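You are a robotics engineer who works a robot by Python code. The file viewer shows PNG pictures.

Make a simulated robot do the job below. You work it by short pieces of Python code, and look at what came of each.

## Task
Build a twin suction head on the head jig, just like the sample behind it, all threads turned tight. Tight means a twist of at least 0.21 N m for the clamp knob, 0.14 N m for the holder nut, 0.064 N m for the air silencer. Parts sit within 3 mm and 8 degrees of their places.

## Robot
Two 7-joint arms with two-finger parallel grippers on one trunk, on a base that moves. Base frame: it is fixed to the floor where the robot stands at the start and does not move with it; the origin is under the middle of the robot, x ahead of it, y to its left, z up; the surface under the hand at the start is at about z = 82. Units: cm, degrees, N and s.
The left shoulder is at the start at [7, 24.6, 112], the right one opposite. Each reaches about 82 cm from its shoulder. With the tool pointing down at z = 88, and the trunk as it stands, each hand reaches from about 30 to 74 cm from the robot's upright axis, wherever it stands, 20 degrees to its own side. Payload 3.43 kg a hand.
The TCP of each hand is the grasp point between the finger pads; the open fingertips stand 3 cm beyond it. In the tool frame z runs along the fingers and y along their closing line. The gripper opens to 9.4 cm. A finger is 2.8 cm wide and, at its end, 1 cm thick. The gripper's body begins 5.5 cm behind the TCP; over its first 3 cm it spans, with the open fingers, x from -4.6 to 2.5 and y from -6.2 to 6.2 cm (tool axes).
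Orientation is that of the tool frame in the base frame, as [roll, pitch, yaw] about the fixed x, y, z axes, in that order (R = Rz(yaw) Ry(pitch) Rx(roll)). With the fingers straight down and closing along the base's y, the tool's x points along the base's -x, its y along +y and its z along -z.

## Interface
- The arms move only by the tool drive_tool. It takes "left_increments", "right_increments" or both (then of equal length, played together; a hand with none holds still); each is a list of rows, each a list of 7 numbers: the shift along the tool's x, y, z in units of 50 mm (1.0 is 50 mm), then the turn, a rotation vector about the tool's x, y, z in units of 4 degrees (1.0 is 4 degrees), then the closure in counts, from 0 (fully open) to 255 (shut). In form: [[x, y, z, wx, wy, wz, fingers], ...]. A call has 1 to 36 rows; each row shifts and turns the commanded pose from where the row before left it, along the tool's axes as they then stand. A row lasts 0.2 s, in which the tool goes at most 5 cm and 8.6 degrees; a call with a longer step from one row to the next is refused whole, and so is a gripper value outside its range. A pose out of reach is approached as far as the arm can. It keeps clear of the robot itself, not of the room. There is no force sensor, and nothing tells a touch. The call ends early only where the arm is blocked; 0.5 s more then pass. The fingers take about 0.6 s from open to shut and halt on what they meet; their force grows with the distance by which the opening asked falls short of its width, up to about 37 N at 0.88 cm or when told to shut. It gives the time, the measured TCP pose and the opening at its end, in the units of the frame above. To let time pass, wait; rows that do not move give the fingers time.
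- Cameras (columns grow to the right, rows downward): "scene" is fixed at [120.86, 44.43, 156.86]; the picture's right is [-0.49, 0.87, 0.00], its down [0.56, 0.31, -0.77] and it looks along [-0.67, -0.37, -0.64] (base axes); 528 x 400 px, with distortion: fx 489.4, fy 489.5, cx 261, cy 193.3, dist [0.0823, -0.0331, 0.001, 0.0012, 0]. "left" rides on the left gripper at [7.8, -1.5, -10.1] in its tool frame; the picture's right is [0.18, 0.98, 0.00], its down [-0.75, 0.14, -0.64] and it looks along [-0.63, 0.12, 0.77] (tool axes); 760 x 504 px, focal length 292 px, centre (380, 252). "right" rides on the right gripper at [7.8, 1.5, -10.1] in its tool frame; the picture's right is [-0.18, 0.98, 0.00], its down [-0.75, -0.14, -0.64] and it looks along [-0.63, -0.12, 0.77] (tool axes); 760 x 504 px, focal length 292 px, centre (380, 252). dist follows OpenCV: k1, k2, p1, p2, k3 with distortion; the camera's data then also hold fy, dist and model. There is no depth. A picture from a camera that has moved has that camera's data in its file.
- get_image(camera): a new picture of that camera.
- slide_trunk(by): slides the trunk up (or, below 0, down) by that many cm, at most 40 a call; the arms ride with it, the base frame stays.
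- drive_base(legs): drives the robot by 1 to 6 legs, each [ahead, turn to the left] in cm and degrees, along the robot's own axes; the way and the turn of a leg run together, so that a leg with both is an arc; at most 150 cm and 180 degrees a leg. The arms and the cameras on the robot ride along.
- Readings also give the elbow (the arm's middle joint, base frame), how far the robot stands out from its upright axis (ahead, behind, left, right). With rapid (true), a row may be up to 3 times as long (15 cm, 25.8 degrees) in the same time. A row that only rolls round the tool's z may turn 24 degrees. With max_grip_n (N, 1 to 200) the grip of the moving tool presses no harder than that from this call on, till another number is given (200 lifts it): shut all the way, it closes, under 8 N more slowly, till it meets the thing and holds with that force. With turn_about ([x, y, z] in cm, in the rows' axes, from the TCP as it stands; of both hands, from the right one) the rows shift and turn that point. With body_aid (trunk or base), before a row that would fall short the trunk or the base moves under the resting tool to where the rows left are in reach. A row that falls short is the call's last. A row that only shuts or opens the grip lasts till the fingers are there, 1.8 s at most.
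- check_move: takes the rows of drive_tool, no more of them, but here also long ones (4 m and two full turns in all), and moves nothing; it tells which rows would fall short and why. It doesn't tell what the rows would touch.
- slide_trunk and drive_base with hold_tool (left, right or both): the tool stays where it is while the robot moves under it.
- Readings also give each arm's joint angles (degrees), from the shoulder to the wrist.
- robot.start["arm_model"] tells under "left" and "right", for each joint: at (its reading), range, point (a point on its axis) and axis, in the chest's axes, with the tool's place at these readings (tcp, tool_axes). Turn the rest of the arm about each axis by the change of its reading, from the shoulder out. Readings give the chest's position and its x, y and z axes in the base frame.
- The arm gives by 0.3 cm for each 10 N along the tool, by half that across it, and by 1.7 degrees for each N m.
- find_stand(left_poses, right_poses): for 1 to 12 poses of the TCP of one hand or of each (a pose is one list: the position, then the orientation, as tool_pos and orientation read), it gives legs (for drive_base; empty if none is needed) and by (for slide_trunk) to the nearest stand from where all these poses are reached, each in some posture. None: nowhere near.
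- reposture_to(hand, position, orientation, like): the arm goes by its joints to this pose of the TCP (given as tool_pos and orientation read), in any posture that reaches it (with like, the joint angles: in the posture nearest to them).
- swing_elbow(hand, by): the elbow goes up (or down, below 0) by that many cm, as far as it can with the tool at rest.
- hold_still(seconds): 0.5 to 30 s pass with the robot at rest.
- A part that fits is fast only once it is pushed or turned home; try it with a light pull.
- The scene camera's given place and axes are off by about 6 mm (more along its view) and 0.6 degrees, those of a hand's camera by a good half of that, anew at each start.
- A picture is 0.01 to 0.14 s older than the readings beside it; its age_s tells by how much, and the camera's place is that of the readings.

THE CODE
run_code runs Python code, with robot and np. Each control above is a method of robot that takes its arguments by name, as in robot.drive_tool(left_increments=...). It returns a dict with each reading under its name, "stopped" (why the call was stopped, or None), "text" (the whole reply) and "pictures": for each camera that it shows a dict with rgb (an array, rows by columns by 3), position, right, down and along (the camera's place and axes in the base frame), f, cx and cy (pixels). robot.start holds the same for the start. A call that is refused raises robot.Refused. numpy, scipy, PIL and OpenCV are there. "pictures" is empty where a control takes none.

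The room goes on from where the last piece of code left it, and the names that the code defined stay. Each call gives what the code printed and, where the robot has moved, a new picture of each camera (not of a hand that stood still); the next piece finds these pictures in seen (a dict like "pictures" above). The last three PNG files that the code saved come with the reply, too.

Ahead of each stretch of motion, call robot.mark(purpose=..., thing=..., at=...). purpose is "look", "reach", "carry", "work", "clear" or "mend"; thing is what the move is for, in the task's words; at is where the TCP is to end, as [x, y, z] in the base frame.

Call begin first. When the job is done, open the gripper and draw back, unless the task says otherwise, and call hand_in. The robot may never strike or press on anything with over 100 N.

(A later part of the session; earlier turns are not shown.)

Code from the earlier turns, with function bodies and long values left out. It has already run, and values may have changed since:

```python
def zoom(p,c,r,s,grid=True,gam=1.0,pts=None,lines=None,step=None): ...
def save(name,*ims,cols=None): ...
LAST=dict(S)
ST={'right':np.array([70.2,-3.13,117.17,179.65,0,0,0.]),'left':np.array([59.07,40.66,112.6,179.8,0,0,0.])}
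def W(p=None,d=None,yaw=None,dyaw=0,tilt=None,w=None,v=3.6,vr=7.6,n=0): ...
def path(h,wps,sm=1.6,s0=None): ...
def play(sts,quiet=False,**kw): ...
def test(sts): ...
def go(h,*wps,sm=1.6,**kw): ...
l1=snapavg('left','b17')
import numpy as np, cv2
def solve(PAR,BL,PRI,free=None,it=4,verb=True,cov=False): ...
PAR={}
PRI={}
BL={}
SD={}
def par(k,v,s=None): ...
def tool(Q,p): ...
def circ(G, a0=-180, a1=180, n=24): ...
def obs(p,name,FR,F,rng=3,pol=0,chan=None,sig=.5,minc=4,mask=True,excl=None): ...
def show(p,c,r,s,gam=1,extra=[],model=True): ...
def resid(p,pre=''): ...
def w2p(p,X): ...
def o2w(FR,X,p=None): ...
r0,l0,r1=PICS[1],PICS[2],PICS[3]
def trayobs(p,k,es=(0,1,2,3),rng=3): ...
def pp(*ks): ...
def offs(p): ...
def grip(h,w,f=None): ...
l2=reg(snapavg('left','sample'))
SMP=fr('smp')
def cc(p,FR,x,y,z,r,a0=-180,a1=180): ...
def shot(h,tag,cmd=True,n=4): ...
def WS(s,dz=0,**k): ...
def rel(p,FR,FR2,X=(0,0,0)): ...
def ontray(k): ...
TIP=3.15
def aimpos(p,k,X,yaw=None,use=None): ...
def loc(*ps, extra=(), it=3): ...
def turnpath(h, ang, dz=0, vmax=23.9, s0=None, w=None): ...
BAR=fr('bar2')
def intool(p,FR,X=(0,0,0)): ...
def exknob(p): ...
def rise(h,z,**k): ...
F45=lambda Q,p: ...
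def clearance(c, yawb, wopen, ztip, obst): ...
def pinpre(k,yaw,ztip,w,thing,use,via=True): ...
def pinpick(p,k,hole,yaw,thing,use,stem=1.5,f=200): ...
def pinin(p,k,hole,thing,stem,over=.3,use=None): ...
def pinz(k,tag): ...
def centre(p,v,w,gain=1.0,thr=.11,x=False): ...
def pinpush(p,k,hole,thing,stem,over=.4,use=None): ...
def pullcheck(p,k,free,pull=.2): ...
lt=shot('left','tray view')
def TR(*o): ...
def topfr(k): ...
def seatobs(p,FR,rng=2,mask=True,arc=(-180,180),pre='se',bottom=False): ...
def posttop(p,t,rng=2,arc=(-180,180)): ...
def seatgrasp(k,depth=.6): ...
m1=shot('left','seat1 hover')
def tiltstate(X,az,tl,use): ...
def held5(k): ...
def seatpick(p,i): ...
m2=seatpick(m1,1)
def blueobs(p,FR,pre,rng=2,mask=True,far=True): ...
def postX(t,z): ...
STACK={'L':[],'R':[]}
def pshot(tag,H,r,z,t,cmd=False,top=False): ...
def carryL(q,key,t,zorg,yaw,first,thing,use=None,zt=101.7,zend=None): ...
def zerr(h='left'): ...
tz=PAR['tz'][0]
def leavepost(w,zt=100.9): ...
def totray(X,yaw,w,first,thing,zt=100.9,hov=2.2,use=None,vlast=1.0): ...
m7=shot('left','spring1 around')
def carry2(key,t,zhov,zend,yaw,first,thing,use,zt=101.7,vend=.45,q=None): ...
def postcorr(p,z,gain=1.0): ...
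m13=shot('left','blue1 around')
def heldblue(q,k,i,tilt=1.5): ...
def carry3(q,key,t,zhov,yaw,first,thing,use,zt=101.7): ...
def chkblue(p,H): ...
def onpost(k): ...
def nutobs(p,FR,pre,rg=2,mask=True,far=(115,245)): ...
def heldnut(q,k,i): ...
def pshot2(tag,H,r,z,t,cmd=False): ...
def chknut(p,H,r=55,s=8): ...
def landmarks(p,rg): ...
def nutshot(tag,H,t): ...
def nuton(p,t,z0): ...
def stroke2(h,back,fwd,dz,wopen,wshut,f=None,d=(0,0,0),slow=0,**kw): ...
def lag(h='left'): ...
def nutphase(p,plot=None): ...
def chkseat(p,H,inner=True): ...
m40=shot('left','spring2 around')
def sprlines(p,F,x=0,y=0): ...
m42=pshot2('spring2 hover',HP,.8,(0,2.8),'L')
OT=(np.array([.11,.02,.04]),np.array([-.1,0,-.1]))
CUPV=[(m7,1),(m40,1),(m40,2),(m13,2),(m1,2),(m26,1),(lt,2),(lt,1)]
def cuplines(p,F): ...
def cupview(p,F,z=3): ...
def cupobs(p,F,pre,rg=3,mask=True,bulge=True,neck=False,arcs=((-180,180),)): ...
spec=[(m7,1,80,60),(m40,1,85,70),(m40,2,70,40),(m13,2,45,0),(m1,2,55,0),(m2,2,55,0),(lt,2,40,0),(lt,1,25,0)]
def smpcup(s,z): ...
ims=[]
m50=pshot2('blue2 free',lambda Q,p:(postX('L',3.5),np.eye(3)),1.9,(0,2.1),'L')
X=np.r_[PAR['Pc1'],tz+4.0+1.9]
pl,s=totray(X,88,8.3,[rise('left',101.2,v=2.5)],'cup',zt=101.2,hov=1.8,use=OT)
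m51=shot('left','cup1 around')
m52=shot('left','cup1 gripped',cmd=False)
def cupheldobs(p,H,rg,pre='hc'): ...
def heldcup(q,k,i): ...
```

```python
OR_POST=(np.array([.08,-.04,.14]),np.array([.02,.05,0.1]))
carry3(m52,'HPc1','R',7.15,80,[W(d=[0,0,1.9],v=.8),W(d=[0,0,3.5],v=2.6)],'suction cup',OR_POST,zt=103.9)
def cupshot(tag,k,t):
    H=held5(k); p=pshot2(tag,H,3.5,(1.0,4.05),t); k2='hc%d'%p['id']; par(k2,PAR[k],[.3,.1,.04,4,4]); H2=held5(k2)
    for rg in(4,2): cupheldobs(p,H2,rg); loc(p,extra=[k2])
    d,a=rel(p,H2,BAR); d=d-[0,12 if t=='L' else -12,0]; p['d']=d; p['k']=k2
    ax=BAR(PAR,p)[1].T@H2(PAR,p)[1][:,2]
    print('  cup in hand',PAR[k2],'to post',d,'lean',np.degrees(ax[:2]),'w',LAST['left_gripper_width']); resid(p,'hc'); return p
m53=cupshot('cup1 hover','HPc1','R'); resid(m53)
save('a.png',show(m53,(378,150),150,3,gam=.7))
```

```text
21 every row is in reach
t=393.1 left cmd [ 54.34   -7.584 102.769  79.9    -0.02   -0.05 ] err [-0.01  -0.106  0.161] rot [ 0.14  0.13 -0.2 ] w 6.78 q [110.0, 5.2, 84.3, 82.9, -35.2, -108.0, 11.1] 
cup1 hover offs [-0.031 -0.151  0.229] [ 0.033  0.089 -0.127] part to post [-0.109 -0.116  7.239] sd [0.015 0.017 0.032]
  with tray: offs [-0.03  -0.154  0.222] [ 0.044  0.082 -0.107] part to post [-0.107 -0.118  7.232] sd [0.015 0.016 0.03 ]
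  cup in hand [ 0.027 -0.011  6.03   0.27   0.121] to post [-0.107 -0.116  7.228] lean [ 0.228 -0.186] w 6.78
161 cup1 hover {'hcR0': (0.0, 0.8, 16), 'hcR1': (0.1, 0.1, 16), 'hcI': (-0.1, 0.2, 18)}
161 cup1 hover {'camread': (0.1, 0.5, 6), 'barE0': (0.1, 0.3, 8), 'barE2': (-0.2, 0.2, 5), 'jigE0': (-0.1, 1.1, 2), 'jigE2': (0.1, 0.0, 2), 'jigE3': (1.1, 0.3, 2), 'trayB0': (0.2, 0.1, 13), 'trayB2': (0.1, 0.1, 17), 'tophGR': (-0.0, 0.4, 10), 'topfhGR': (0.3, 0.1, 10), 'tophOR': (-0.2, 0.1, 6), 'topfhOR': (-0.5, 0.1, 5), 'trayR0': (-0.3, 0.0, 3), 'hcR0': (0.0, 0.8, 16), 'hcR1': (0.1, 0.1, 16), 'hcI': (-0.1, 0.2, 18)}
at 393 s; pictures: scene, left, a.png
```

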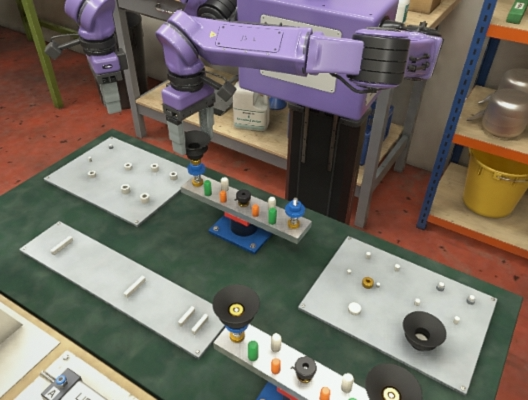

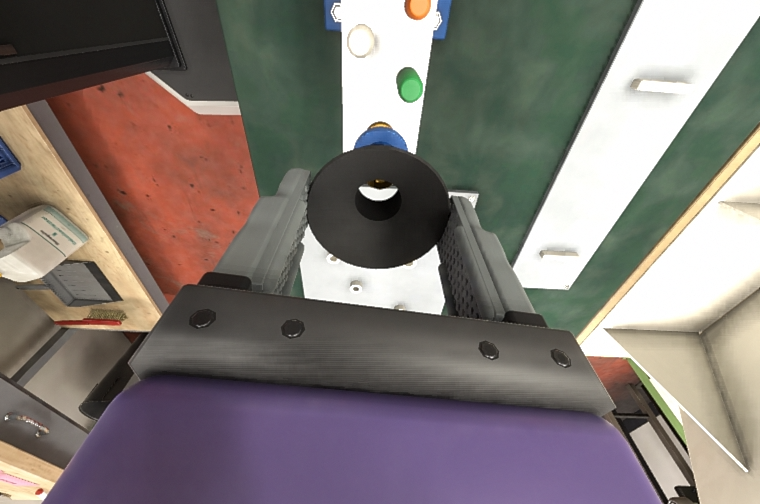

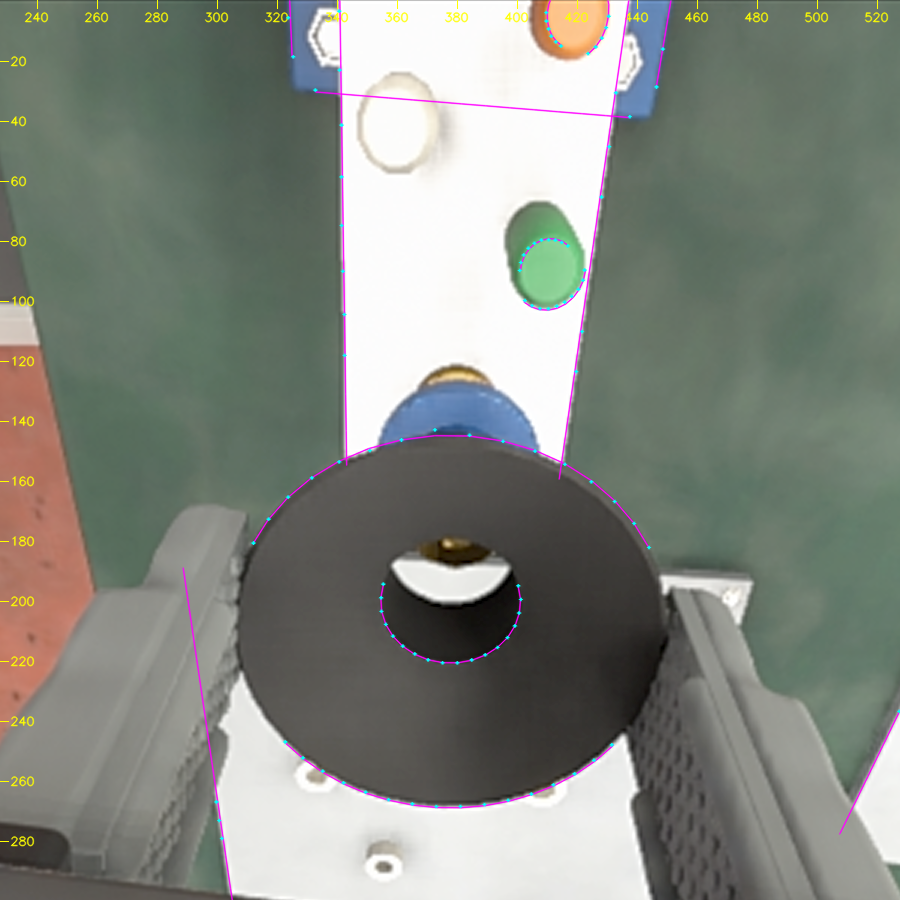

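```python
d=postcorr(m53,5.55,.9); print(d)
go('left',W(d=[d[0],d[1],-.25],n=1.2),W(d=[0,0,d[2]+.25],v=.4),sm=1.0)
m54=cupshot('cup1 at boss','HPc1','R')
def cupim(p): return show(p,(378,200),85,5,gam=.7,extra=[cc(p,BAR,0,-12 if tool(PAR,p)[0][1]<4 else 12,6.77,.98)])
save('a.png',cupim(m54))
```

```text
[ 0.102  0.098 -1.678]
t=394.6 left cmd [ 54.442  -7.486 101.091  79.9    -0.02   -0.05 ] err [ 0.138 -0.164  0.249] rot [ 0.14  0.13 -0.2 ] w 6.78 q [108.5, 5.4, 83.2, 83.4, -37.5, -105.9, 10.1] 
cup1 at boss offs [ 0.124 -0.125  0.221] [ 0.059  0.171 -0.107] part to post [0.134 0.025 5.553] sd [0.014 0.015 0.03 ]
  with tray: offs [ 0.124 -0.125  0.221] [ 0.059  0.171 -0.107] part to post [0.134 0.025 5.553] sd [0.014 0.015 0.03 ]
  cup in hand [ 0.025 -0.011  6.03   0.264  0.082] to post [0.134 0.026 5.549] lean [ 0.316 -0.155] w 6.78
162 cup1 at boss {'hcR0': (0.1, 0.7, 16), 'hcR1': (0.1, 0.2, 16), 'hcI': (-0.1, 0.2, 18)}
at 395 s; pictures: scene, left, a.png
```

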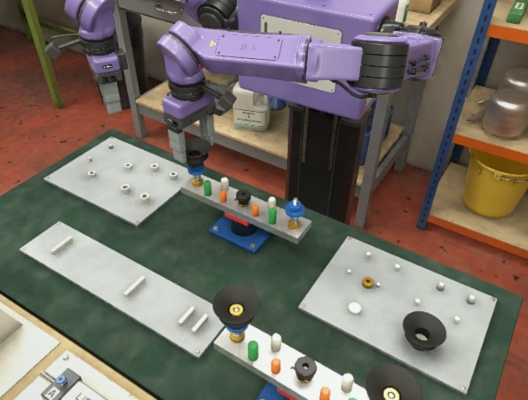

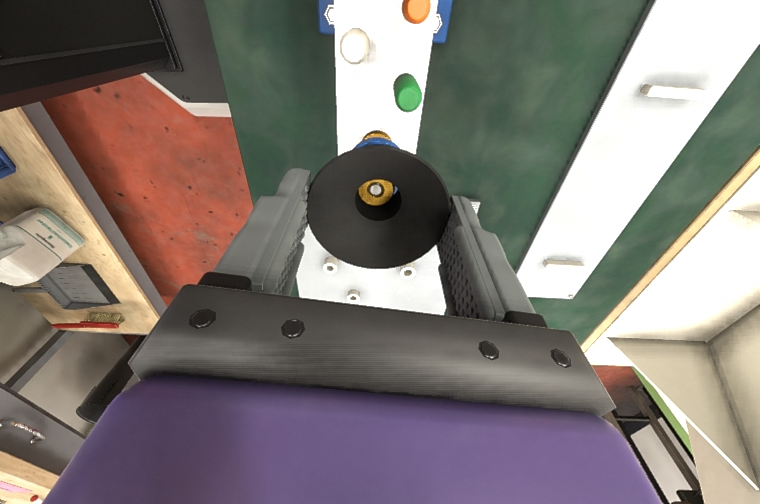

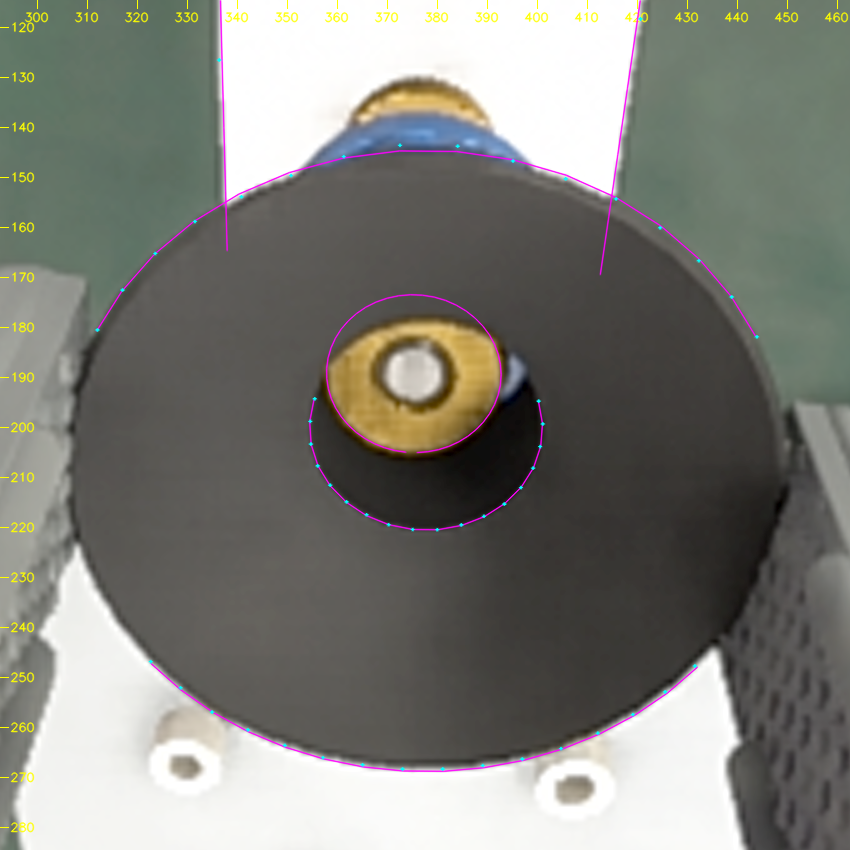

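```python
d=postcorr(m54,4.85,.7); print(d)
robot.mark(purpose='work',thing='suction cup',at=list(ST['left'][:3]-[0,0,1.3]))
go('left',W(d=[d[0],d[1],-.05],n=1),W(d=[0,0,d[2]+.05],v=.3),sm=1.0)
m55=cupshot('cup1 on boss','HPc1','R')
save('a.png',cupim(m55))
```

```text
[-0.095 -0.012 -0.699]
t=396.0 left cmd [ 54.347  -7.498 100.392  79.9    -0.02   -0.05 ] err [ 0.143 -0.012  0.188] rot [ 0.04  0.15 -0.2 ] w 6.78 q [108.0, 5.6, 82.7, 84.4, -38.6, -104.7, 10.0] 
cup1 on boss offs [ 0.068 -0.088  0.155] [-0.065  0.14  -0.12 ] part to post [-0.013  0.029  4.788] sd [0.013 0.015 0.029]
  with tray: offs [ 0.068 -0.088  0.155] [-0.065  0.14  -0.12 ] part to post [-0.013  0.029  4.788] sd [0.013 0.015 0.029]
  cup in hand [ 0.033 -0.009  6.027  0.255  0.23 ] to post [-0.011  0.037  4.787] lean [ 0.252 -0.18 ] w 6.78
163 cup1 on boss {'hcR0': (-0.1, 0.4, 16), 'hcR1': (0.1, 0.1, 16), 'hcI': (-0.1, 0.2, 18)}
at 396 s; pictures: scene, left, a.png
```

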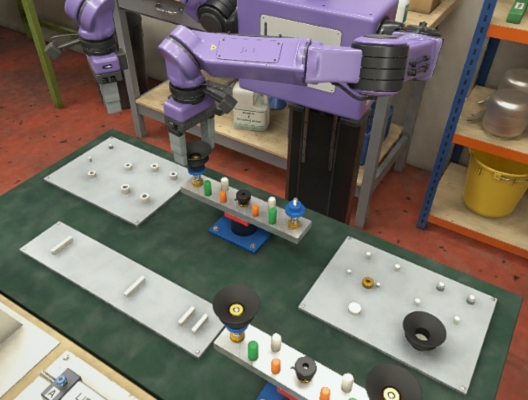

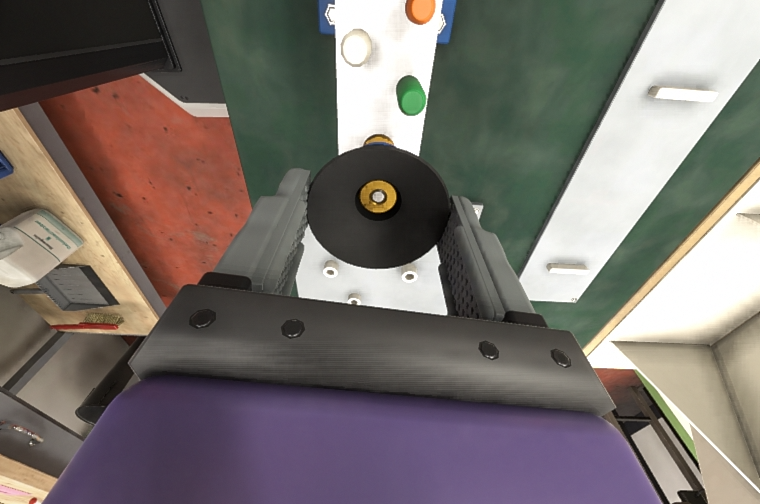

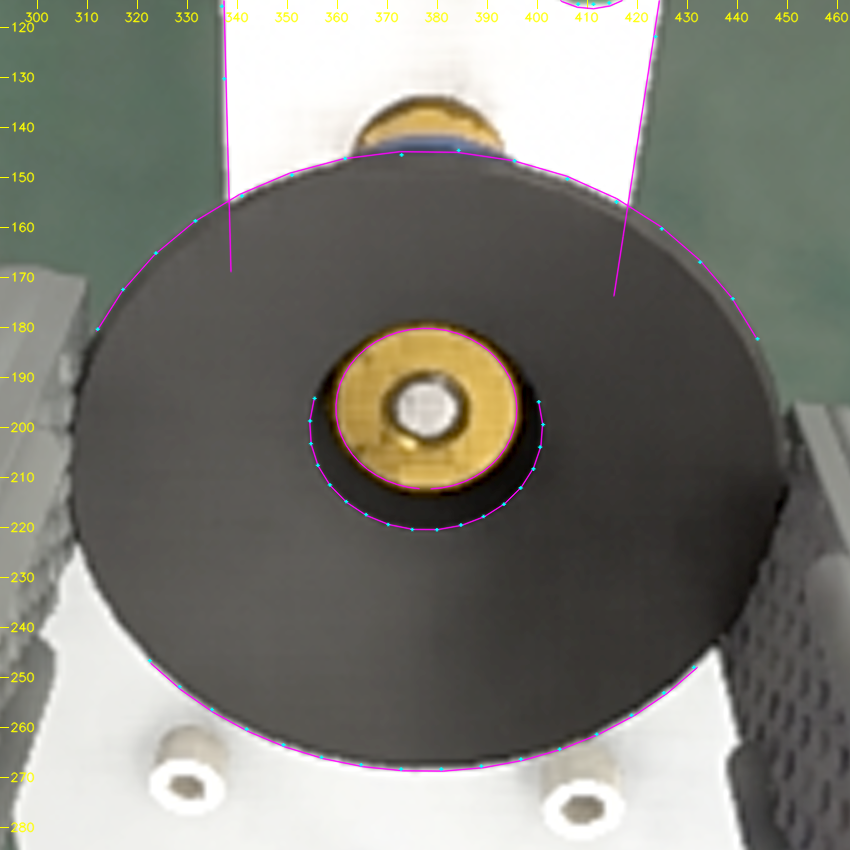

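```python
go('left',W(d=[0,-.01,-1.0],v=.3),sm=1.0)
m56=cupshot('cup1 pressed','HPc1','R')
save('a.png',cupim(m56))
```

```text
t=397.1 left cmd [54.347 -7.508 99.392 79.9   -0.02  -0.05 ] err [ 0.033 -0.042  0.628] rot [-0.06  0.17 -0.1 ] w 6.78 q [107.6, 5.6, 82.3, 84.5, -39.5, -103.9, 9.7] 
cup1 pressed offs [ 0.072 -0.114  0.678] [-0.105 -0.034 -0.086] part to post [ 0.012 -0.01   4.312] sd [0.013 0.014 0.029]
  with tray: offs [ 0.072 -0.114  0.678] [-0.105 -0.033 -0.086] part to post [ 0.012 -0.01   4.312] sd [0.013 0.014 0.029]
  cup in hand [ 0.028 -0.006  6.029  0.211  0.127] to post [ 0.016 -0.007  4.309] lean [ 0.046 -0.042] w 6.78
164 cup1 pressed {'hcR0': (-0.0, 0.5, 16), 'hcR1': (0.1, 0.2, 16), 'hcI': (-0.1, 0.2, 18)}
at 397 s; pictures: scene, left, a.png
```

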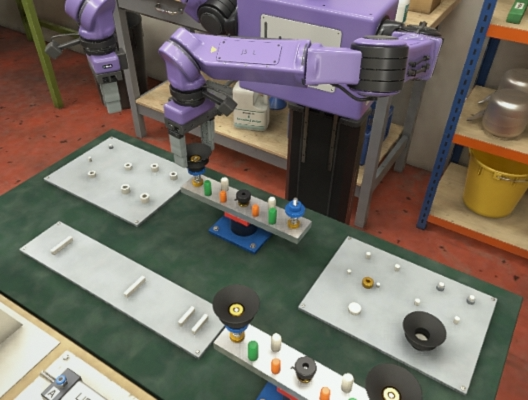

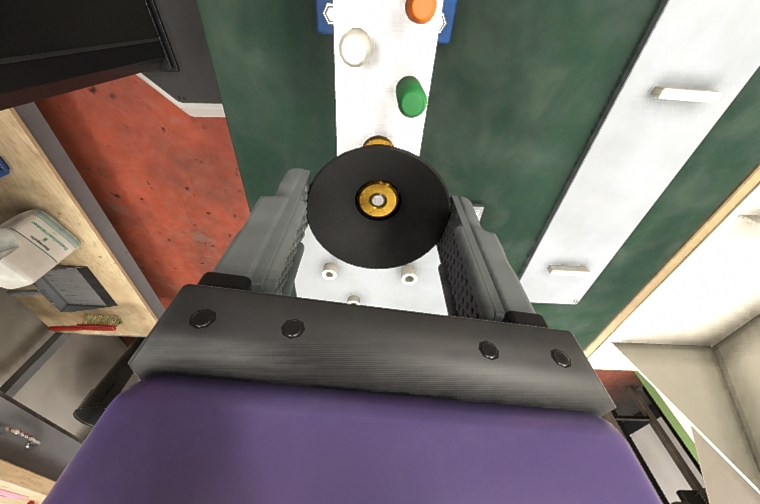

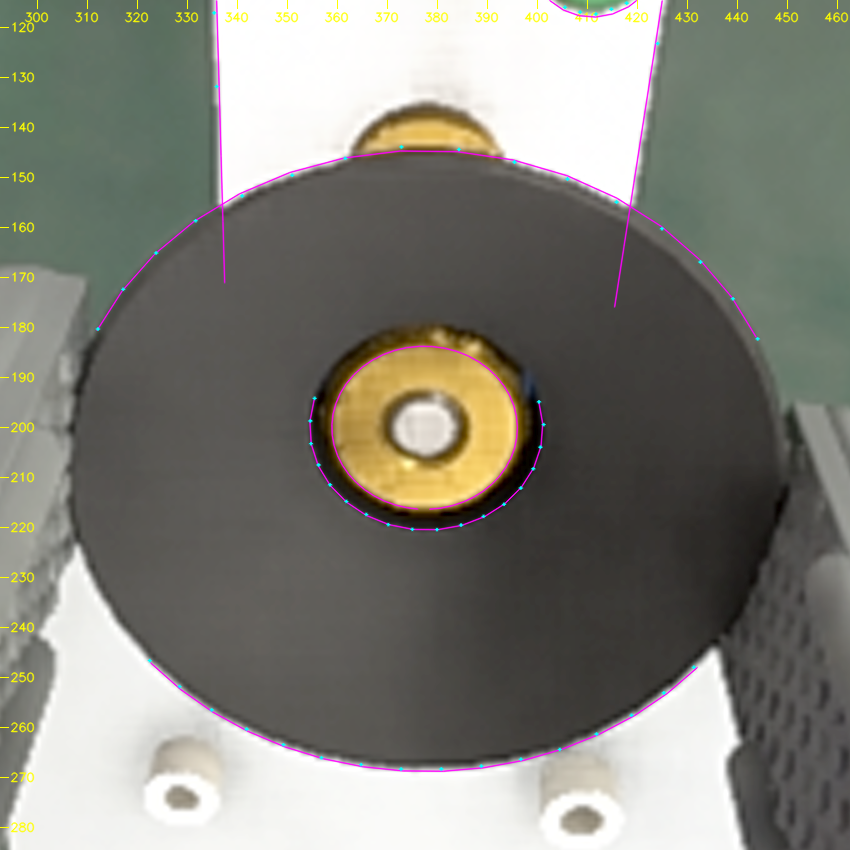

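```python
ims=[]
def smpfr(k):
    def f(Q,p):
        o,R=SMP(Q,p); return o+R@Q[k][:3],R
    return f
views=[]
for p in(l0,l1,l2):
    for s in(1,-1):
        u=w2p(p,o2w(smpcup(s,4.25),[0,0,2.5]))
        if 0<u[0]<760 and 0<u[1]<300 and abs(u[0]-190)>30: views.append((p,s)); print(p['tag'],s,u)
for p,s in views:
    k='sc%d_%d'%(p['id'],s); par(k,[0,12*s,4.3],[.15,.15,.3]); par(k+'d',[2.47],[.3]); F=smpfr(k)
    for rg in(2.5,1.5):
        obs(p,k+'R',F,circ(lambda Q:(0,0,Q['Gc'][1]-.04,Q['Gc'][0]),-180,180,40),rg,sig=.7)
        obs(p,k+'I',F,circ(lambda Q:(0,0,Q['Gc'][3],Q['Gc'][2]),n=24),min(rg,1.5),pol=1,chan=(0,0,1),sig=.6)
        obs(p,k+'N',F,circ(lambda Q,k=k:(0,0,Q[k+'d'][0],.98),n=24),rg,pol=-1,sig=.5)
        SD.update(solve(PAR,{b:v for b,v in BL.items() if b[0]==p['id'] and b[1].startswith(k)},PRI,free=lambda n:n in(k,k+'d'),verb=False))
    pp(k,k+'d'); ims.append(show(p,w2p(p,o2w(F,[0,0,2.5])),22,10,gam=.7)); ims.append(zoom(p,w2p(p,o2w(F,[0,0,2.5])),22,10,gam=.7))
    for b in [b for b in BL if b[0]==p['id'] and b[1].startswith(k)]: BL.pop(b)
def nutincup(p):
    H=held5(p['k']); k=p['k']+'d'; par(k,[2.47],[.3])
    for rg in(3,1.5):
        obs(p,'ninc',H,circ(lambda Q:(0,0,Q[k][0],.98),n=24),rg,pol=-1,sig=.5,mask=False)
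        SD.update(solve(PAR,{b:v for b,v in BL.items() if b==(p['id'],'ninc')},PRI,free=lambda n:n==k,verb=False))
    BL.pop((p['id'],'ninc')); return PAR[k][0]
print('ours: nut top above cup bottom',nutincup(m56))
save('a.png',*ims,cols=4)
```

```text
sample 1 [596.759 280.056]
sample -1 [349.859 259.953]
sc12_1 [-0.004 11.958  4.454] +- [0.056 0.078 0.062]
sc12_1d [2.434] +- [0.019]
sc12_-1 [  0.03  -11.999   4.397] +- [0.058 0.01  0.067]
sc12_-1d [2.473] +- [0.026]
ours: nut top above cup bottom 2.428545262757556
at 397 s; pictures: a.png
```

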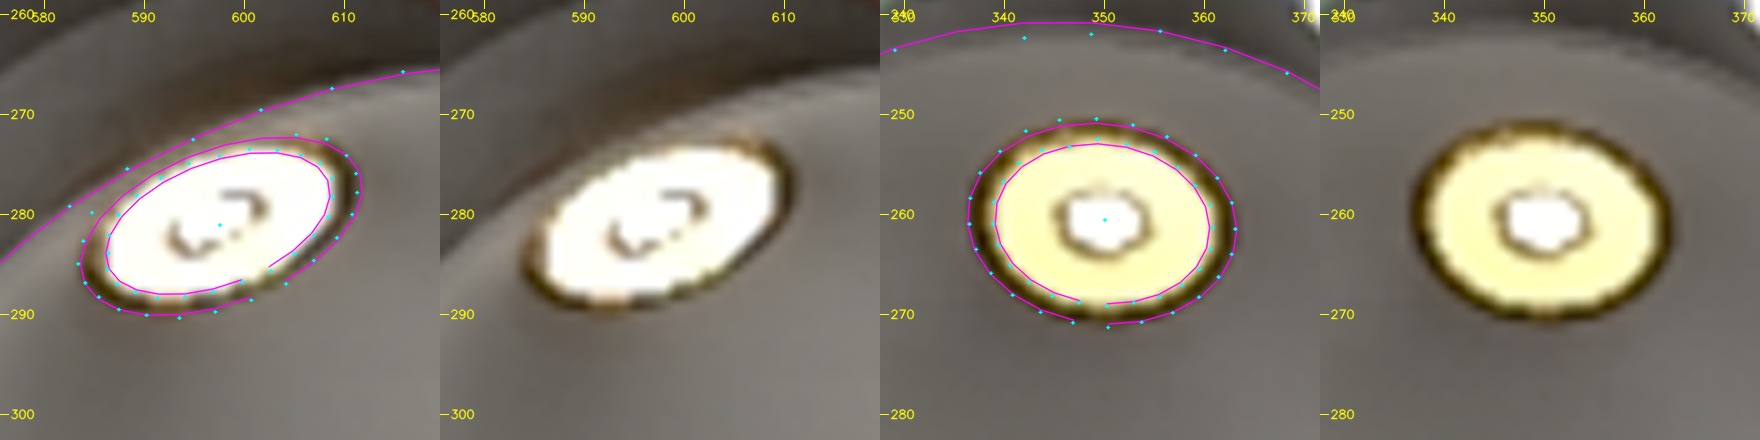

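```python
go('left',W(d=[0,0,.72],v=.35),sm=1.0)
m57=cupshot('cup1 pulled','HPc1','R'); print(nutincup(m57))
save('a.png',cupim(m57))
```

```text
t=398.2 left cmd [ 54.347  -7.508 100.112  79.9    -0.02   -0.05 ] err [ 0.043 -0.052 -0.092] rot [-0.04  0.26 -0.1 ] w 6.78 q [106.6, 5.7, 83.2, 84.7, -40.0, -104.8, 10.5] 
cup1 pulled offs [ 0.082 -0.128 -0.073] [-0.023  0.037 -0.105] part to post [ 0.015 -0.015  4.28 ] sd [0.013 0.014 0.029]
  with tray: offs [ 0.082 -0.128 -0.073] [-0.023  0.037 -0.105] part to post [ 0.015 -0.015  4.28 ] sd [0.013 0.014 0.029]
  cup in hand [ 0.027 -0.008  6.03   0.231  0.114] to post [ 0.017 -0.013  4.276] lean [ 0.141 -0.11 ] w 6.78
165 cup1 pulled {'hcR0': (-0.0, 0.5, 16), 'hcR1': (0.1, 0.2, 16), 'hcI': (-0.1, 0.2, 18)}
2.4207942586985993
at 398 s; pictures: scene, a.png
```

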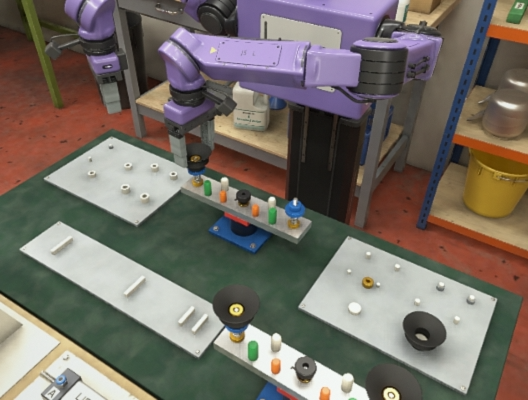

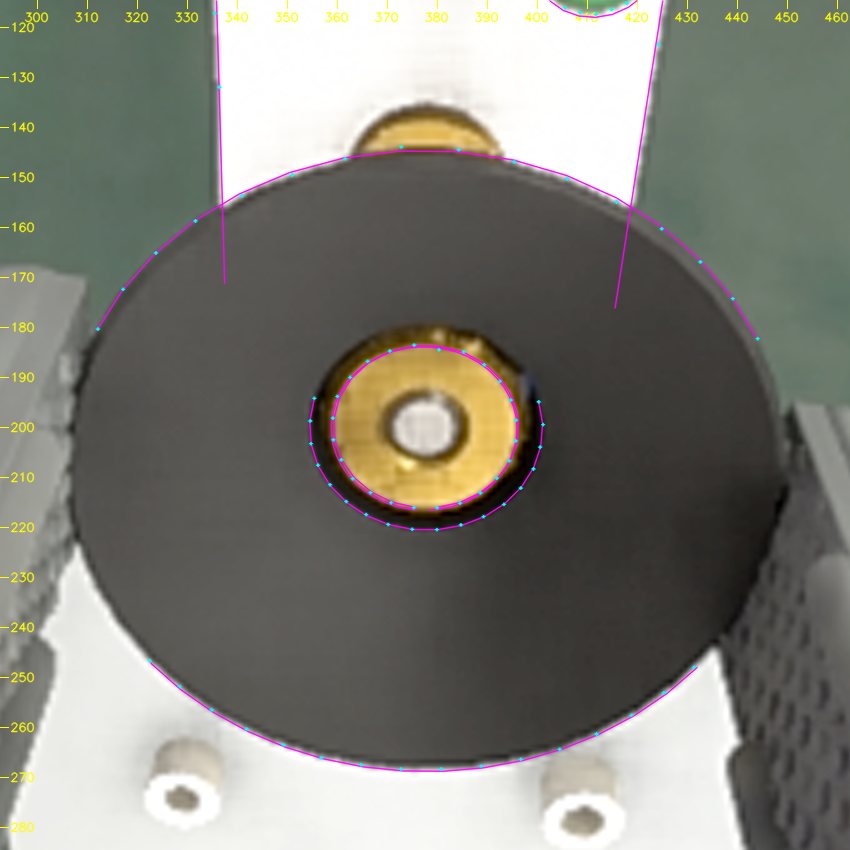

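```python
STACK['R'].append((3.55,6.0,8.35))
robot.mark(purpose='clear',thing='suction cup',at=[54.3,-7.5,103])
grip('left',8.1)
X=np.r_[PAR['Pn2'],tz+.27+TIP]
OT=(np.array([.13,.01,.08]),np.array([-.1,0,-.05]))
pl,s=totray(X,110,3.3,[rise('left',103.2,v=2.0),W(d=[.3,5,0])],'nut',zt=101.6,hov=1.4,use=OT,vlast=.8)
for r_ in pl: 
    for t,zz in(('R',8.3),('L',6.77)):
        d=np.linalg.norm(r_[:2]-postX(t,0)[:2])
        if .2<d<7: print(t,round(d,1),round(r_[2]-TIP-postX(t,zz)[2],2),end='; ')
robot.mark(purpose='reach',thing='holder nut',at=list(s[:3])); play({'left':pl})
m58=shot('left','nut2 around')
for rg in(4,2):
    trayobs(m58,'trayL',rng=rg); cupobs(m58,ontray('Pc2'),'c2',rg,bulge=0); nutobs(m58,ontray('Pn2'),'n2',rg); loc(m58,extra=['Pn2'] if rg==2 else [])
print(offs(m58),intool(m58,ontray('Pn2')),SD['p%d'%m58['id']]); resid(m58)
save('a.png',show(m58,(378,200),45,10))
```

```text
t=399.0 left cmd [ 54.347  -7.508 100.112  79.9    -0.02   -0.05 ] err [ 0.093 -0.032  0.118] rot [-0.04  0.26 -0.1 ] w 8.09 q [106.8, 5.8, 83.3, 84.6, -39.8, -105.0, 10.5] 
19 every row is in reach
R 0.3 1.16; R 2.4 1.99; R 5.9 1.94; L 4.0 2.63; L 0.4 2.42; L 3.1 2.2; L 6.5 1.62; t=403.3 left cmd [ 57.003  33.042  85.97  110.05    0.1     0.   ] err [ 0.137 -0.102  0.   ] rot [-0.19 -0.03 -0.05] w 3.32 q [97.9, 69.4, 70.2, 107.2, -63.4, -92.3, -4.8] 
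(array([0.082, 0.045, 0.04 ]), array([-0.174,  0.1  , -0.029])) [-0.054  0.029  3.38 ] [0.008 0.007 0.007 0.054 0.049 0.039]
166 nut2 around {'camread': (-0.0, 0.4, 6), 'cmd': (0.3, 0.5, 6), 'trayL0': (0.4, 0.1, 9), 'trayL2': (0.0, 0.1, 9), 'trayL3': (0.3, 0.1, 7), 'c2R0': (0.8, 0.3, 14), 'c2I': (-0.6, 0.6, 10), 'n2Tn': (-0.2, 0.4, 12), 'n2Tf': (-1.2, 0.5, 10), 'n2B': (0.0, 0.4, 10), 'n2I': (-0.4, 0.6, 16)}
at 403 s; pictures: scene, left, a.png
```

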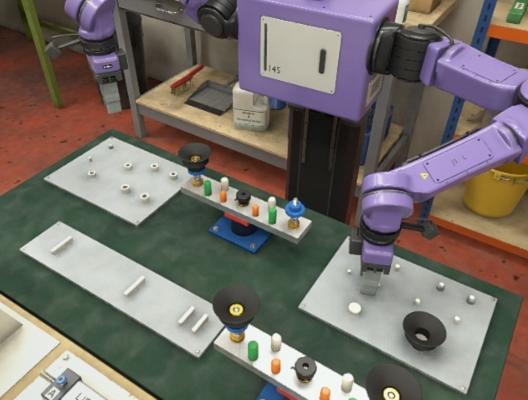

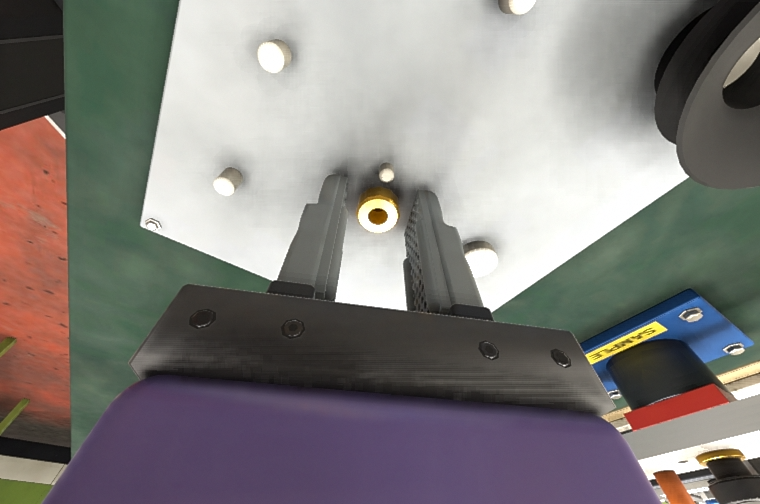

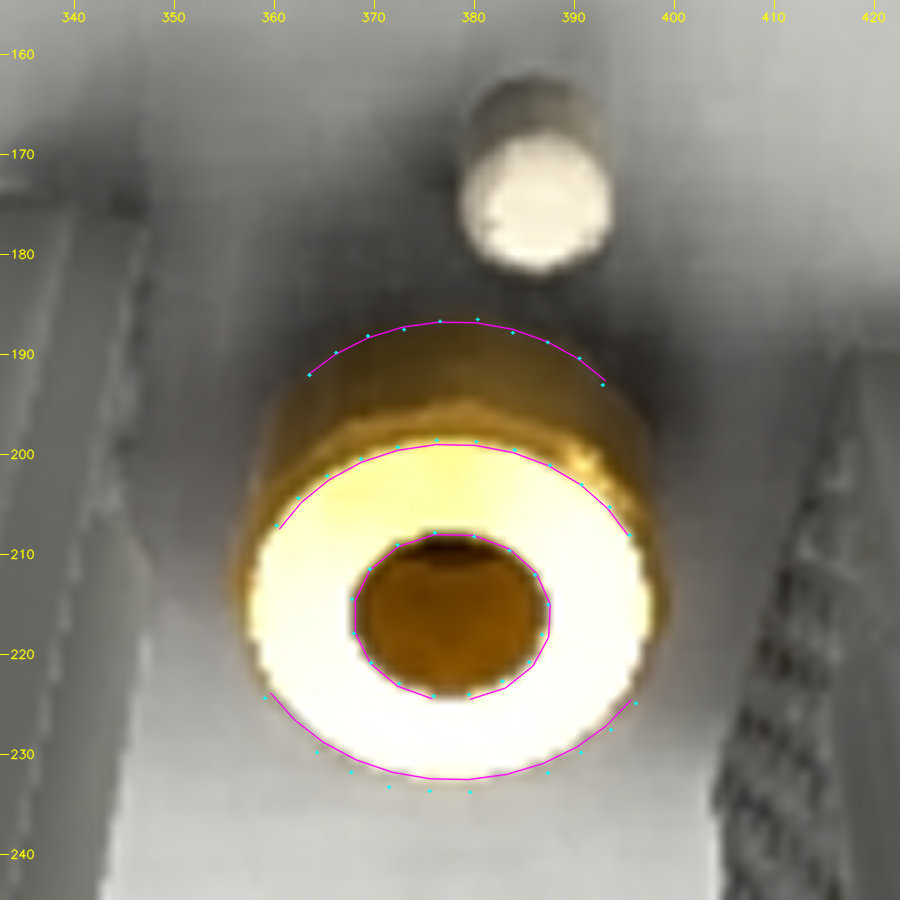

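```python
grip('left',1.3)
m59=shot('left','nut2 gripped',cmd=False)
for rg in(4,2): trayobs(m59,'trayL',rng=rg); cupobs(m59,ontray('Pc2'),'c2',rg,bulge=0); loc(m59)
HN=heldnut(m59,'HPn2',2)
assert 1.98<LAST['left_gripper_width']<2.15 and np.abs(PAR['HPn2'][3:]).max()<2
OL_POST=(np.array([.07,-.03,.15]),np.array([0,-.1,0]))
c=ST['left']; s=aimpos(m59,'HPn2',postX('L',7.05),240,use=OL_POST)
pl=path('left',[W(d=[0,0,1.5],v=1.5),W(p=[56.7,30,93],dyaw=25),W(p=[56.2,22.5,101.2],yaw=205,tilt=s[4:6]),WS(s,1.3),WS(s,v=.5)])
tt=test({'left':pl}); print(len(pl),tt); assert tt.startswith('every')
robot.mark(purpose='carry',thing='holder nut',at=list(s[:3])); play({'left':pl})
m60=pshot2('nut2 hover',HN,1.1,(0,1.2),'L'); resid(m60)
save('a.png',show(m59,(378,195),55,8),chknut(m60,HN))
```

```text
t=403.9 left cmd [ 57.003  33.042  85.97  110.05    0.1     0.   ] err [ 0.167 -0.092 -0.03 ] rot [-0.1   0.   -0.05] w 2.03 q [97.8, 69.3, 70.2, 107.1, -63.5, -92.3, -4.8] 
(array([0.089, 0.044, 0.008]), array([-0.112,  0.039,  0.008])) [-0.053  0.018  3.348]
HPn2 [-0.068  0.01   3.34  -0.055 -0.716] +- [0.019 0.014 0.024 0.577 0.502]
167 nut2 gripped {'hnTn': (-0.1, 0.3, 12), 'hnTf': (-1.1, 0.2, 8), 'hnB': (0.0, 0.4, 10), 'hnI': (-0.1, 0.3, 16)}
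23 every row is in reach
t=408.8 left cmd [ 55.726  16.327  99.968 240.      0.      0.1  ] err [ 0.054 -0.157  0.062] rot [ 0.14 -0.06 -0.2 ] w 2.03 q [127.7, 43.1, 58.5, 110.1, -37.9, -93.5, 144.9] 
nut2 hover offs [ 0.045 -0.124  0.072] [ 0.136  0.    -0.115] part to post [-0.025 -0.088  6.972] sd [0.009 0.013 0.026]
  with tray: offs [ 0.046 -0.122  0.064] [ 0.137 -0.015 -0.126] part to post [-0.024 -0.086  6.964] sd [0.009 0.013 0.021]
168 nut2 hover {'camread': (0.1, 0.8, 6), 'barE0': (0.1, 0.3, 10), 'barE1': (0.4, 0.1, 2), 'barE2': (-0.2, 0.1, 6), 'jigE1': (-0.5, 0.2, 2), 'trayB0': (0.1, 0.2, 7), 'trayB1': (0.1, 0.1, 24), 'trayB2': (-0.2, 0.1, 5), 'tophGL': (0.2, 0.3, 10), 'topfhGL': (0.8, 1.2, 10), 'tophOL': (-0.3, 0.2, 10), 'topfhOL': (-0.3, 0.2, 10), 'trayL0': (-0.1, 0.1, 17), 'trayL3': (-0.1, 0.1, 8)}
168 nut2 hover {'hnTn': (-0.1, 1.2, 10), 'hnTf': (1.1, 0.1, 12), 'hnB': (-0.7, 0.8, 10), 'hnI': (-0.1, 1.8, 15)}
at 409 s; pictures: scene, left, a.png
```

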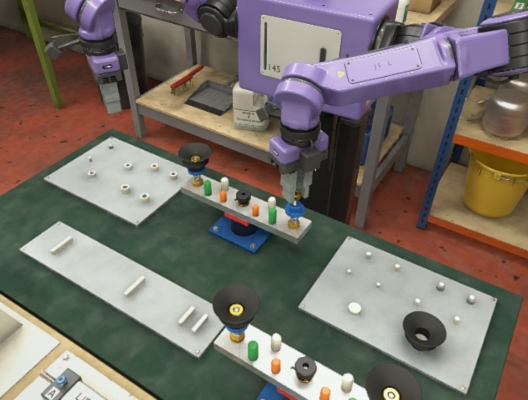

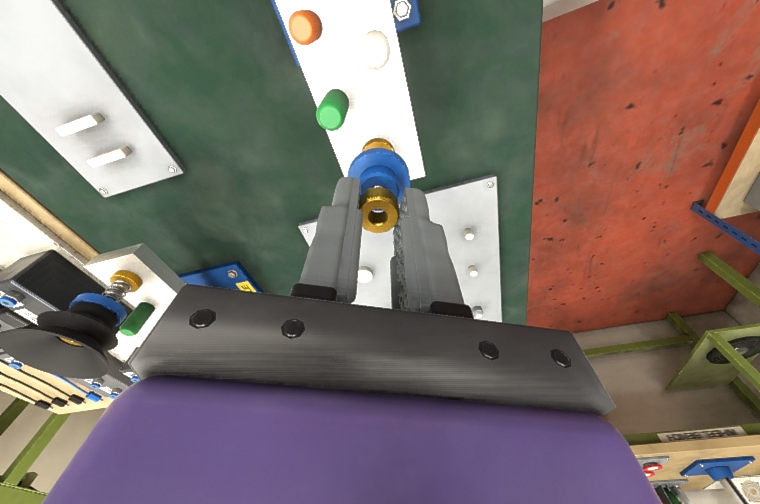

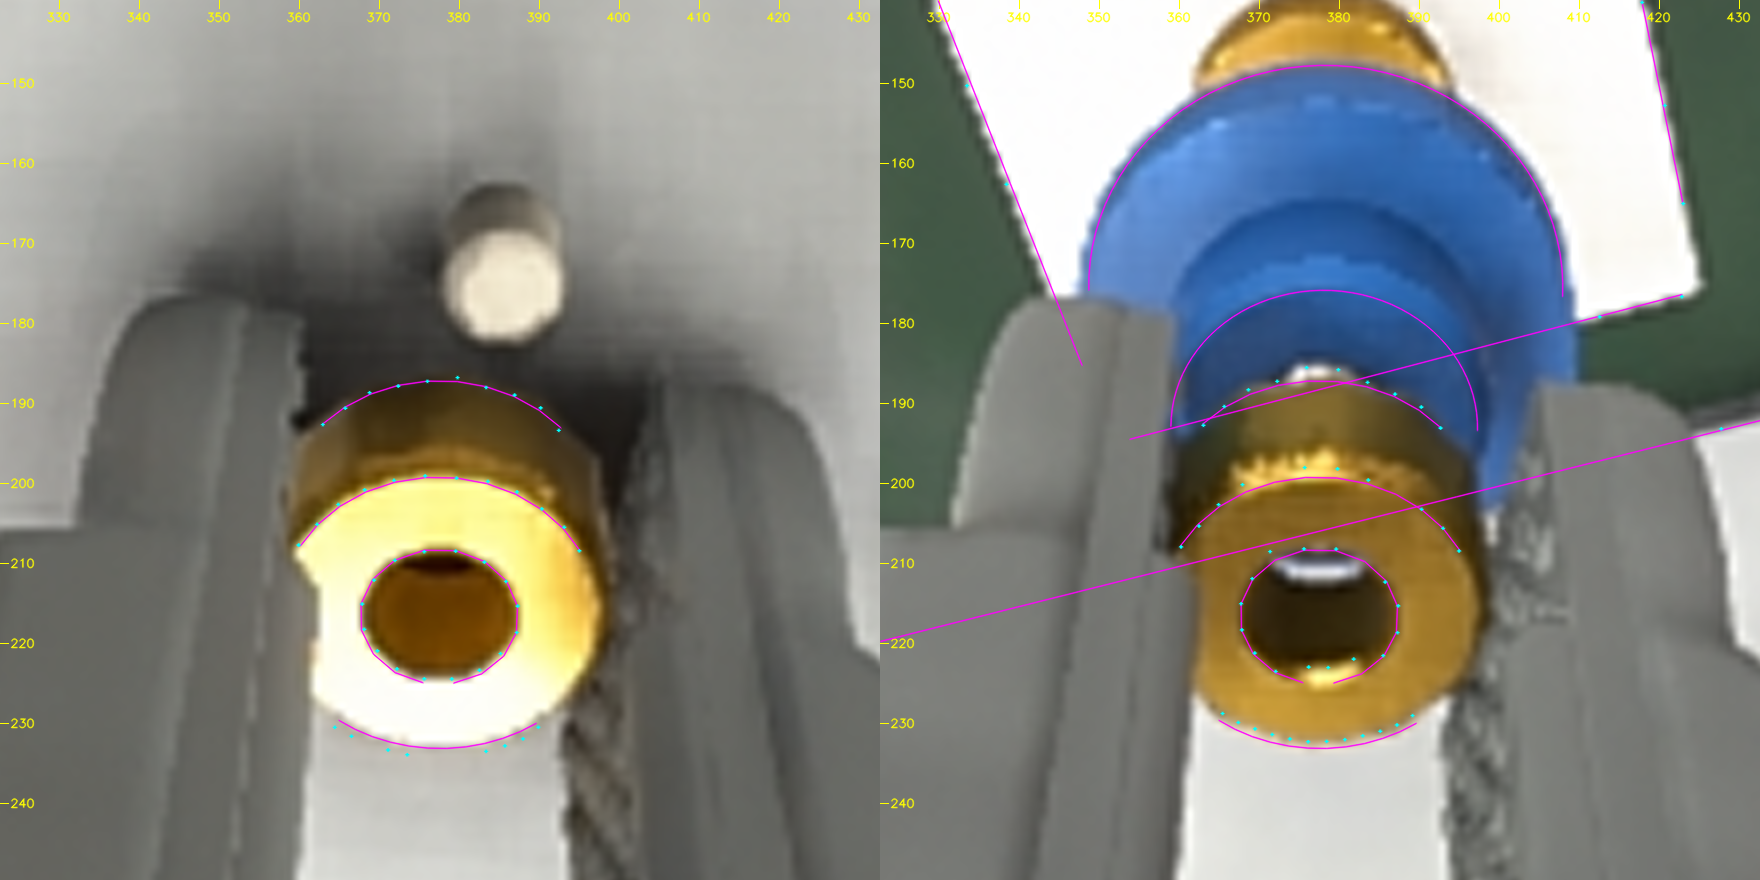

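```python
PAR['HPn2'][0]=-.05; m60['d']=rel(m60,HN,BAR)[0]-[0,12,0]
d=postcorr(m60,6.4,.8); print(d)
go('left',W(d=[d[0],d[1],-.08],n=1),W(d=[0,0,d[2]+.08],v=.25),sm=1.0)
m61=pshot2('nut2 on tip',HN,1.1,(0,1.2),'L'); im=chknut(m61,HN); save('a.png',im)
if offs(m61)[0][2]<.25 and np.abs(m61['d'][:2]).max()<.09:
    d=postcorr(m61,5.88,.7); print(d)
    robot.mark(purpose='work',thing='holder nut',at=list(ST['left'][:3]-[0,0,.85]))
    go('left',W(d=d,v=.25),sm=1.0)
    m62=pshot2('nut2 on thread',HN,1.1,(0,1.2),'L'); save('a.png',im,chknut(m62,HN))
    print(test({'left':turnpath('left',300,-.1)}))
```

```text
[ 0.03   0.08  -0.564]
t=410.1 left cmd [ 55.756  16.407  99.404 240.      0.      0.1  ] err [ 0.094 -0.177  0.016] rot [ 0.14 -0.06 -0.2 ] w 2.03 q [127.2, 43.2, 58.1, 110.3, -38.9, -92.6, 144.6] 
nut2 on tip offs [ 0.058 -0.098  0.026] [ 0.092  0.028 -0.14 ] part to post [0.003 0.002 6.362] sd [0.009 0.013 0.026]
  with tray: offs [ 0.06  -0.095  0.01 ] [ 0.094 -0.002 -0.158] part to post [0.006 0.006 6.346] sd [0.009 0.013 0.022]
169 nut2 on tip {'hnTn': (0.7, 1.1, 9), 'hnTf': (0.7, 0.1, 12), 'hnB': (0.0, 0.4, 10), 'hnI': (-0.2, 1.4, 16)}
[-0.004 -0.004 -0.466]
t=410.9 left cmd [ 55.752  16.403  98.938 240.      0.      0.1  ] err [0.018 0.037 0.092] rot [ 0.22 -0.11 -0.2 ] w 2.03 q [126.9, 43.2, 57.9, 110.4, -39.5, -92.0, 144.4] 
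nut2 on thread offs [ 0.069 -0.051  0.081] [ 0.163 -0.031 -0.175] part to post [0.01  0.05  5.951] sd [0.009 0.012 0.024]
  with tray: offs [ 0.07  -0.049  0.072] [ 0.165 -0.049 -0.186] part to post [0.012 0.053 5.942] sd [0.009 0.012 0.02 ]
170 nut2 on thread {'hnTn': (0.4, 0.9, 9), 'hnTf': (0.7, 0.1, 12), 'hnB': (0.3, 0.5, 10), 'hnI': (-0.1, 1.4, 16)}
every row is in reach
at 411 s; pictures: scene, left, a.png
```

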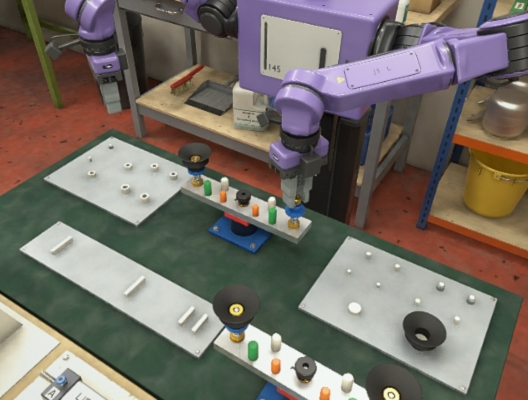

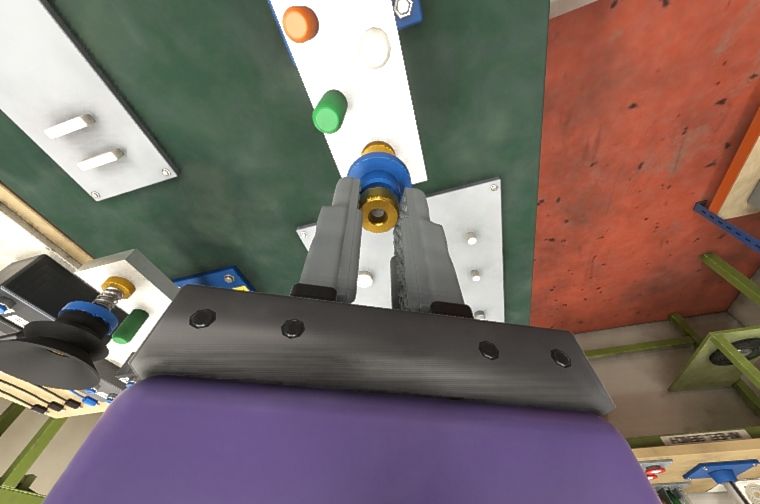

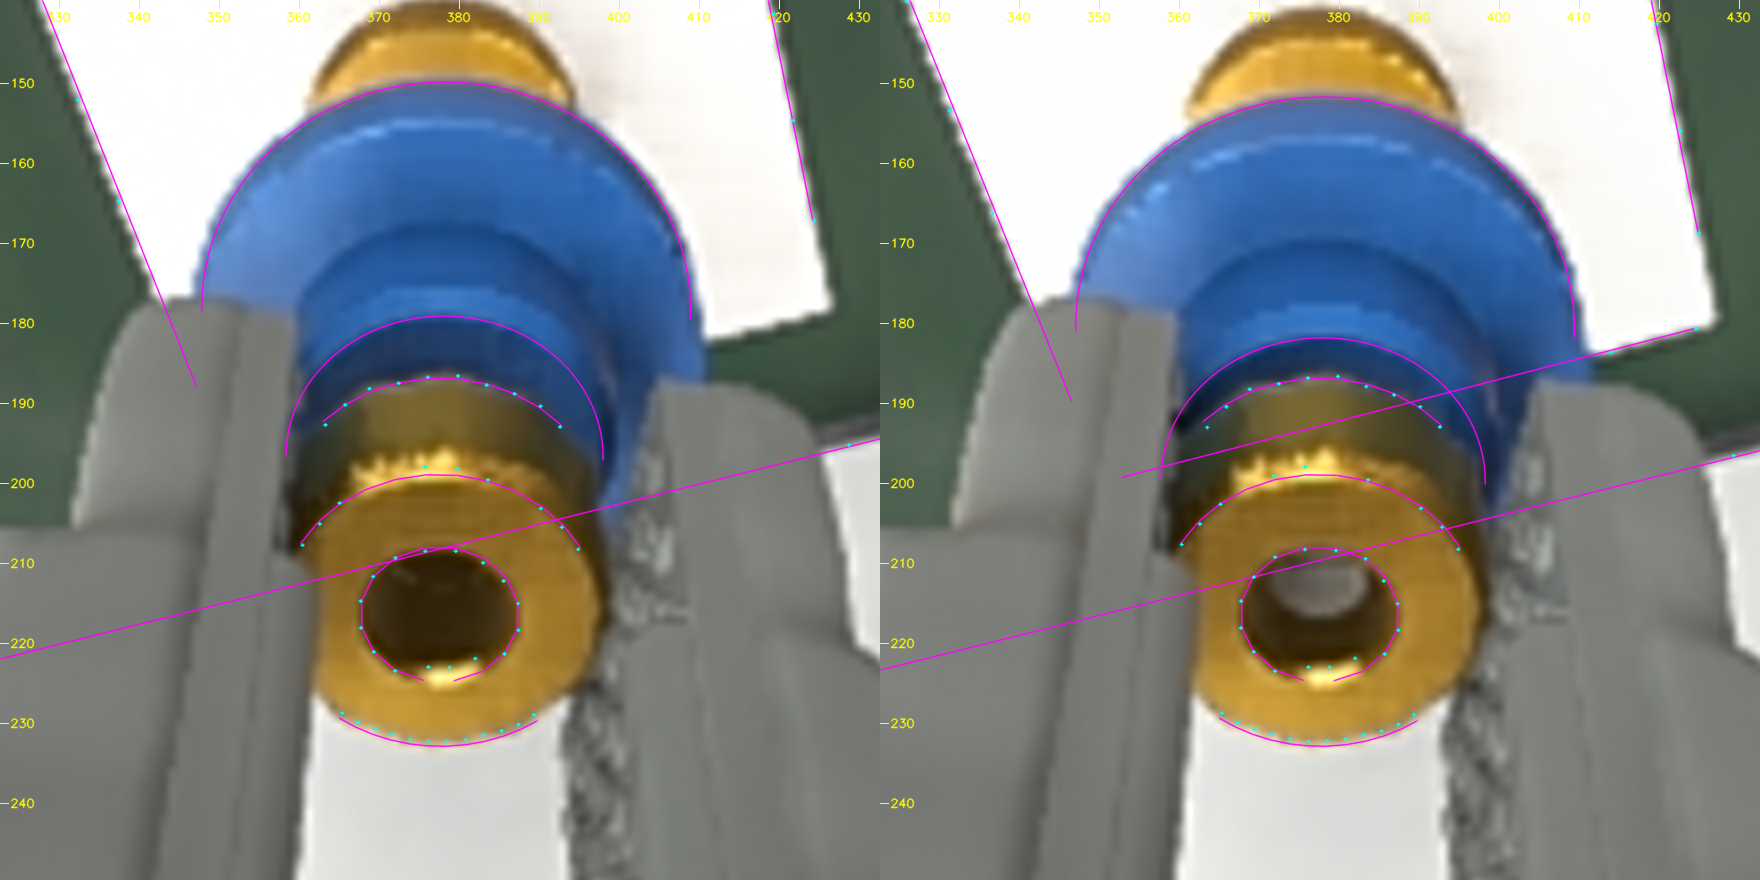

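```python
tp=turnpath('left',320,-.11); tt=test({'left':tp}); print(tt); assert tt.startswith('every')
play({'left':tp})
m63=pshot2('nut2 stroke1',HN,1.1,(0,1.2),'L'); im=nuton(m63,'L',5.87); print(nutphase(m63)[12],LAST.get('left_elbow'))
im0=nuton(m62,'L',5.98)
save('a.png',im0,im)
```

```text
every row is in reach
t=414.6 left cmd [ 55.752  16.403  98.828 -80.      0.      0.1  ] err [0.098 0.007 0.112] rot [ 0.2  -0.07 -0.5 ] w 2.03 q [72.2, 44.1, 119.5, 110.4, -40.5, -142.8, -142.2] 
nut2 stroke1 offs [ 0.071 -0.054  0.051] [ 0.264 -0.033 -0.379] part to post [-0.022  0.05   5.811] sd [0.015 0.013 0.032]
  with tray: offs [ 0.072 -0.057  0.056] [ 0.268 -0.044 -0.391] part to post [-0.021  0.048  5.816] sd [0.015 0.013 0.031]
  nut on post [-0.006 12.007  5.812] [0.013 0.014 0.038] in tool [-0.013  0.008  3.354]
171 nut2 stroke1 {'onTf': (0.4, 0.3, 12), 'onB': (0.7, 0.4, 10)}
(np.float64(0.0061), np.float64(5.6)) [38.49, 42.58, 106.98]
  nut on post [ 0.002 12.008  5.966] [0.013 0.014 0.034] in tool [-0.01   0.001  3.318]
170 nut2 on thread {'onTf': (0.3, 0.1, 12), 'onB': (0.8, 0.5, 10)}
at 415 s; pictures: scene, left, a.png
```

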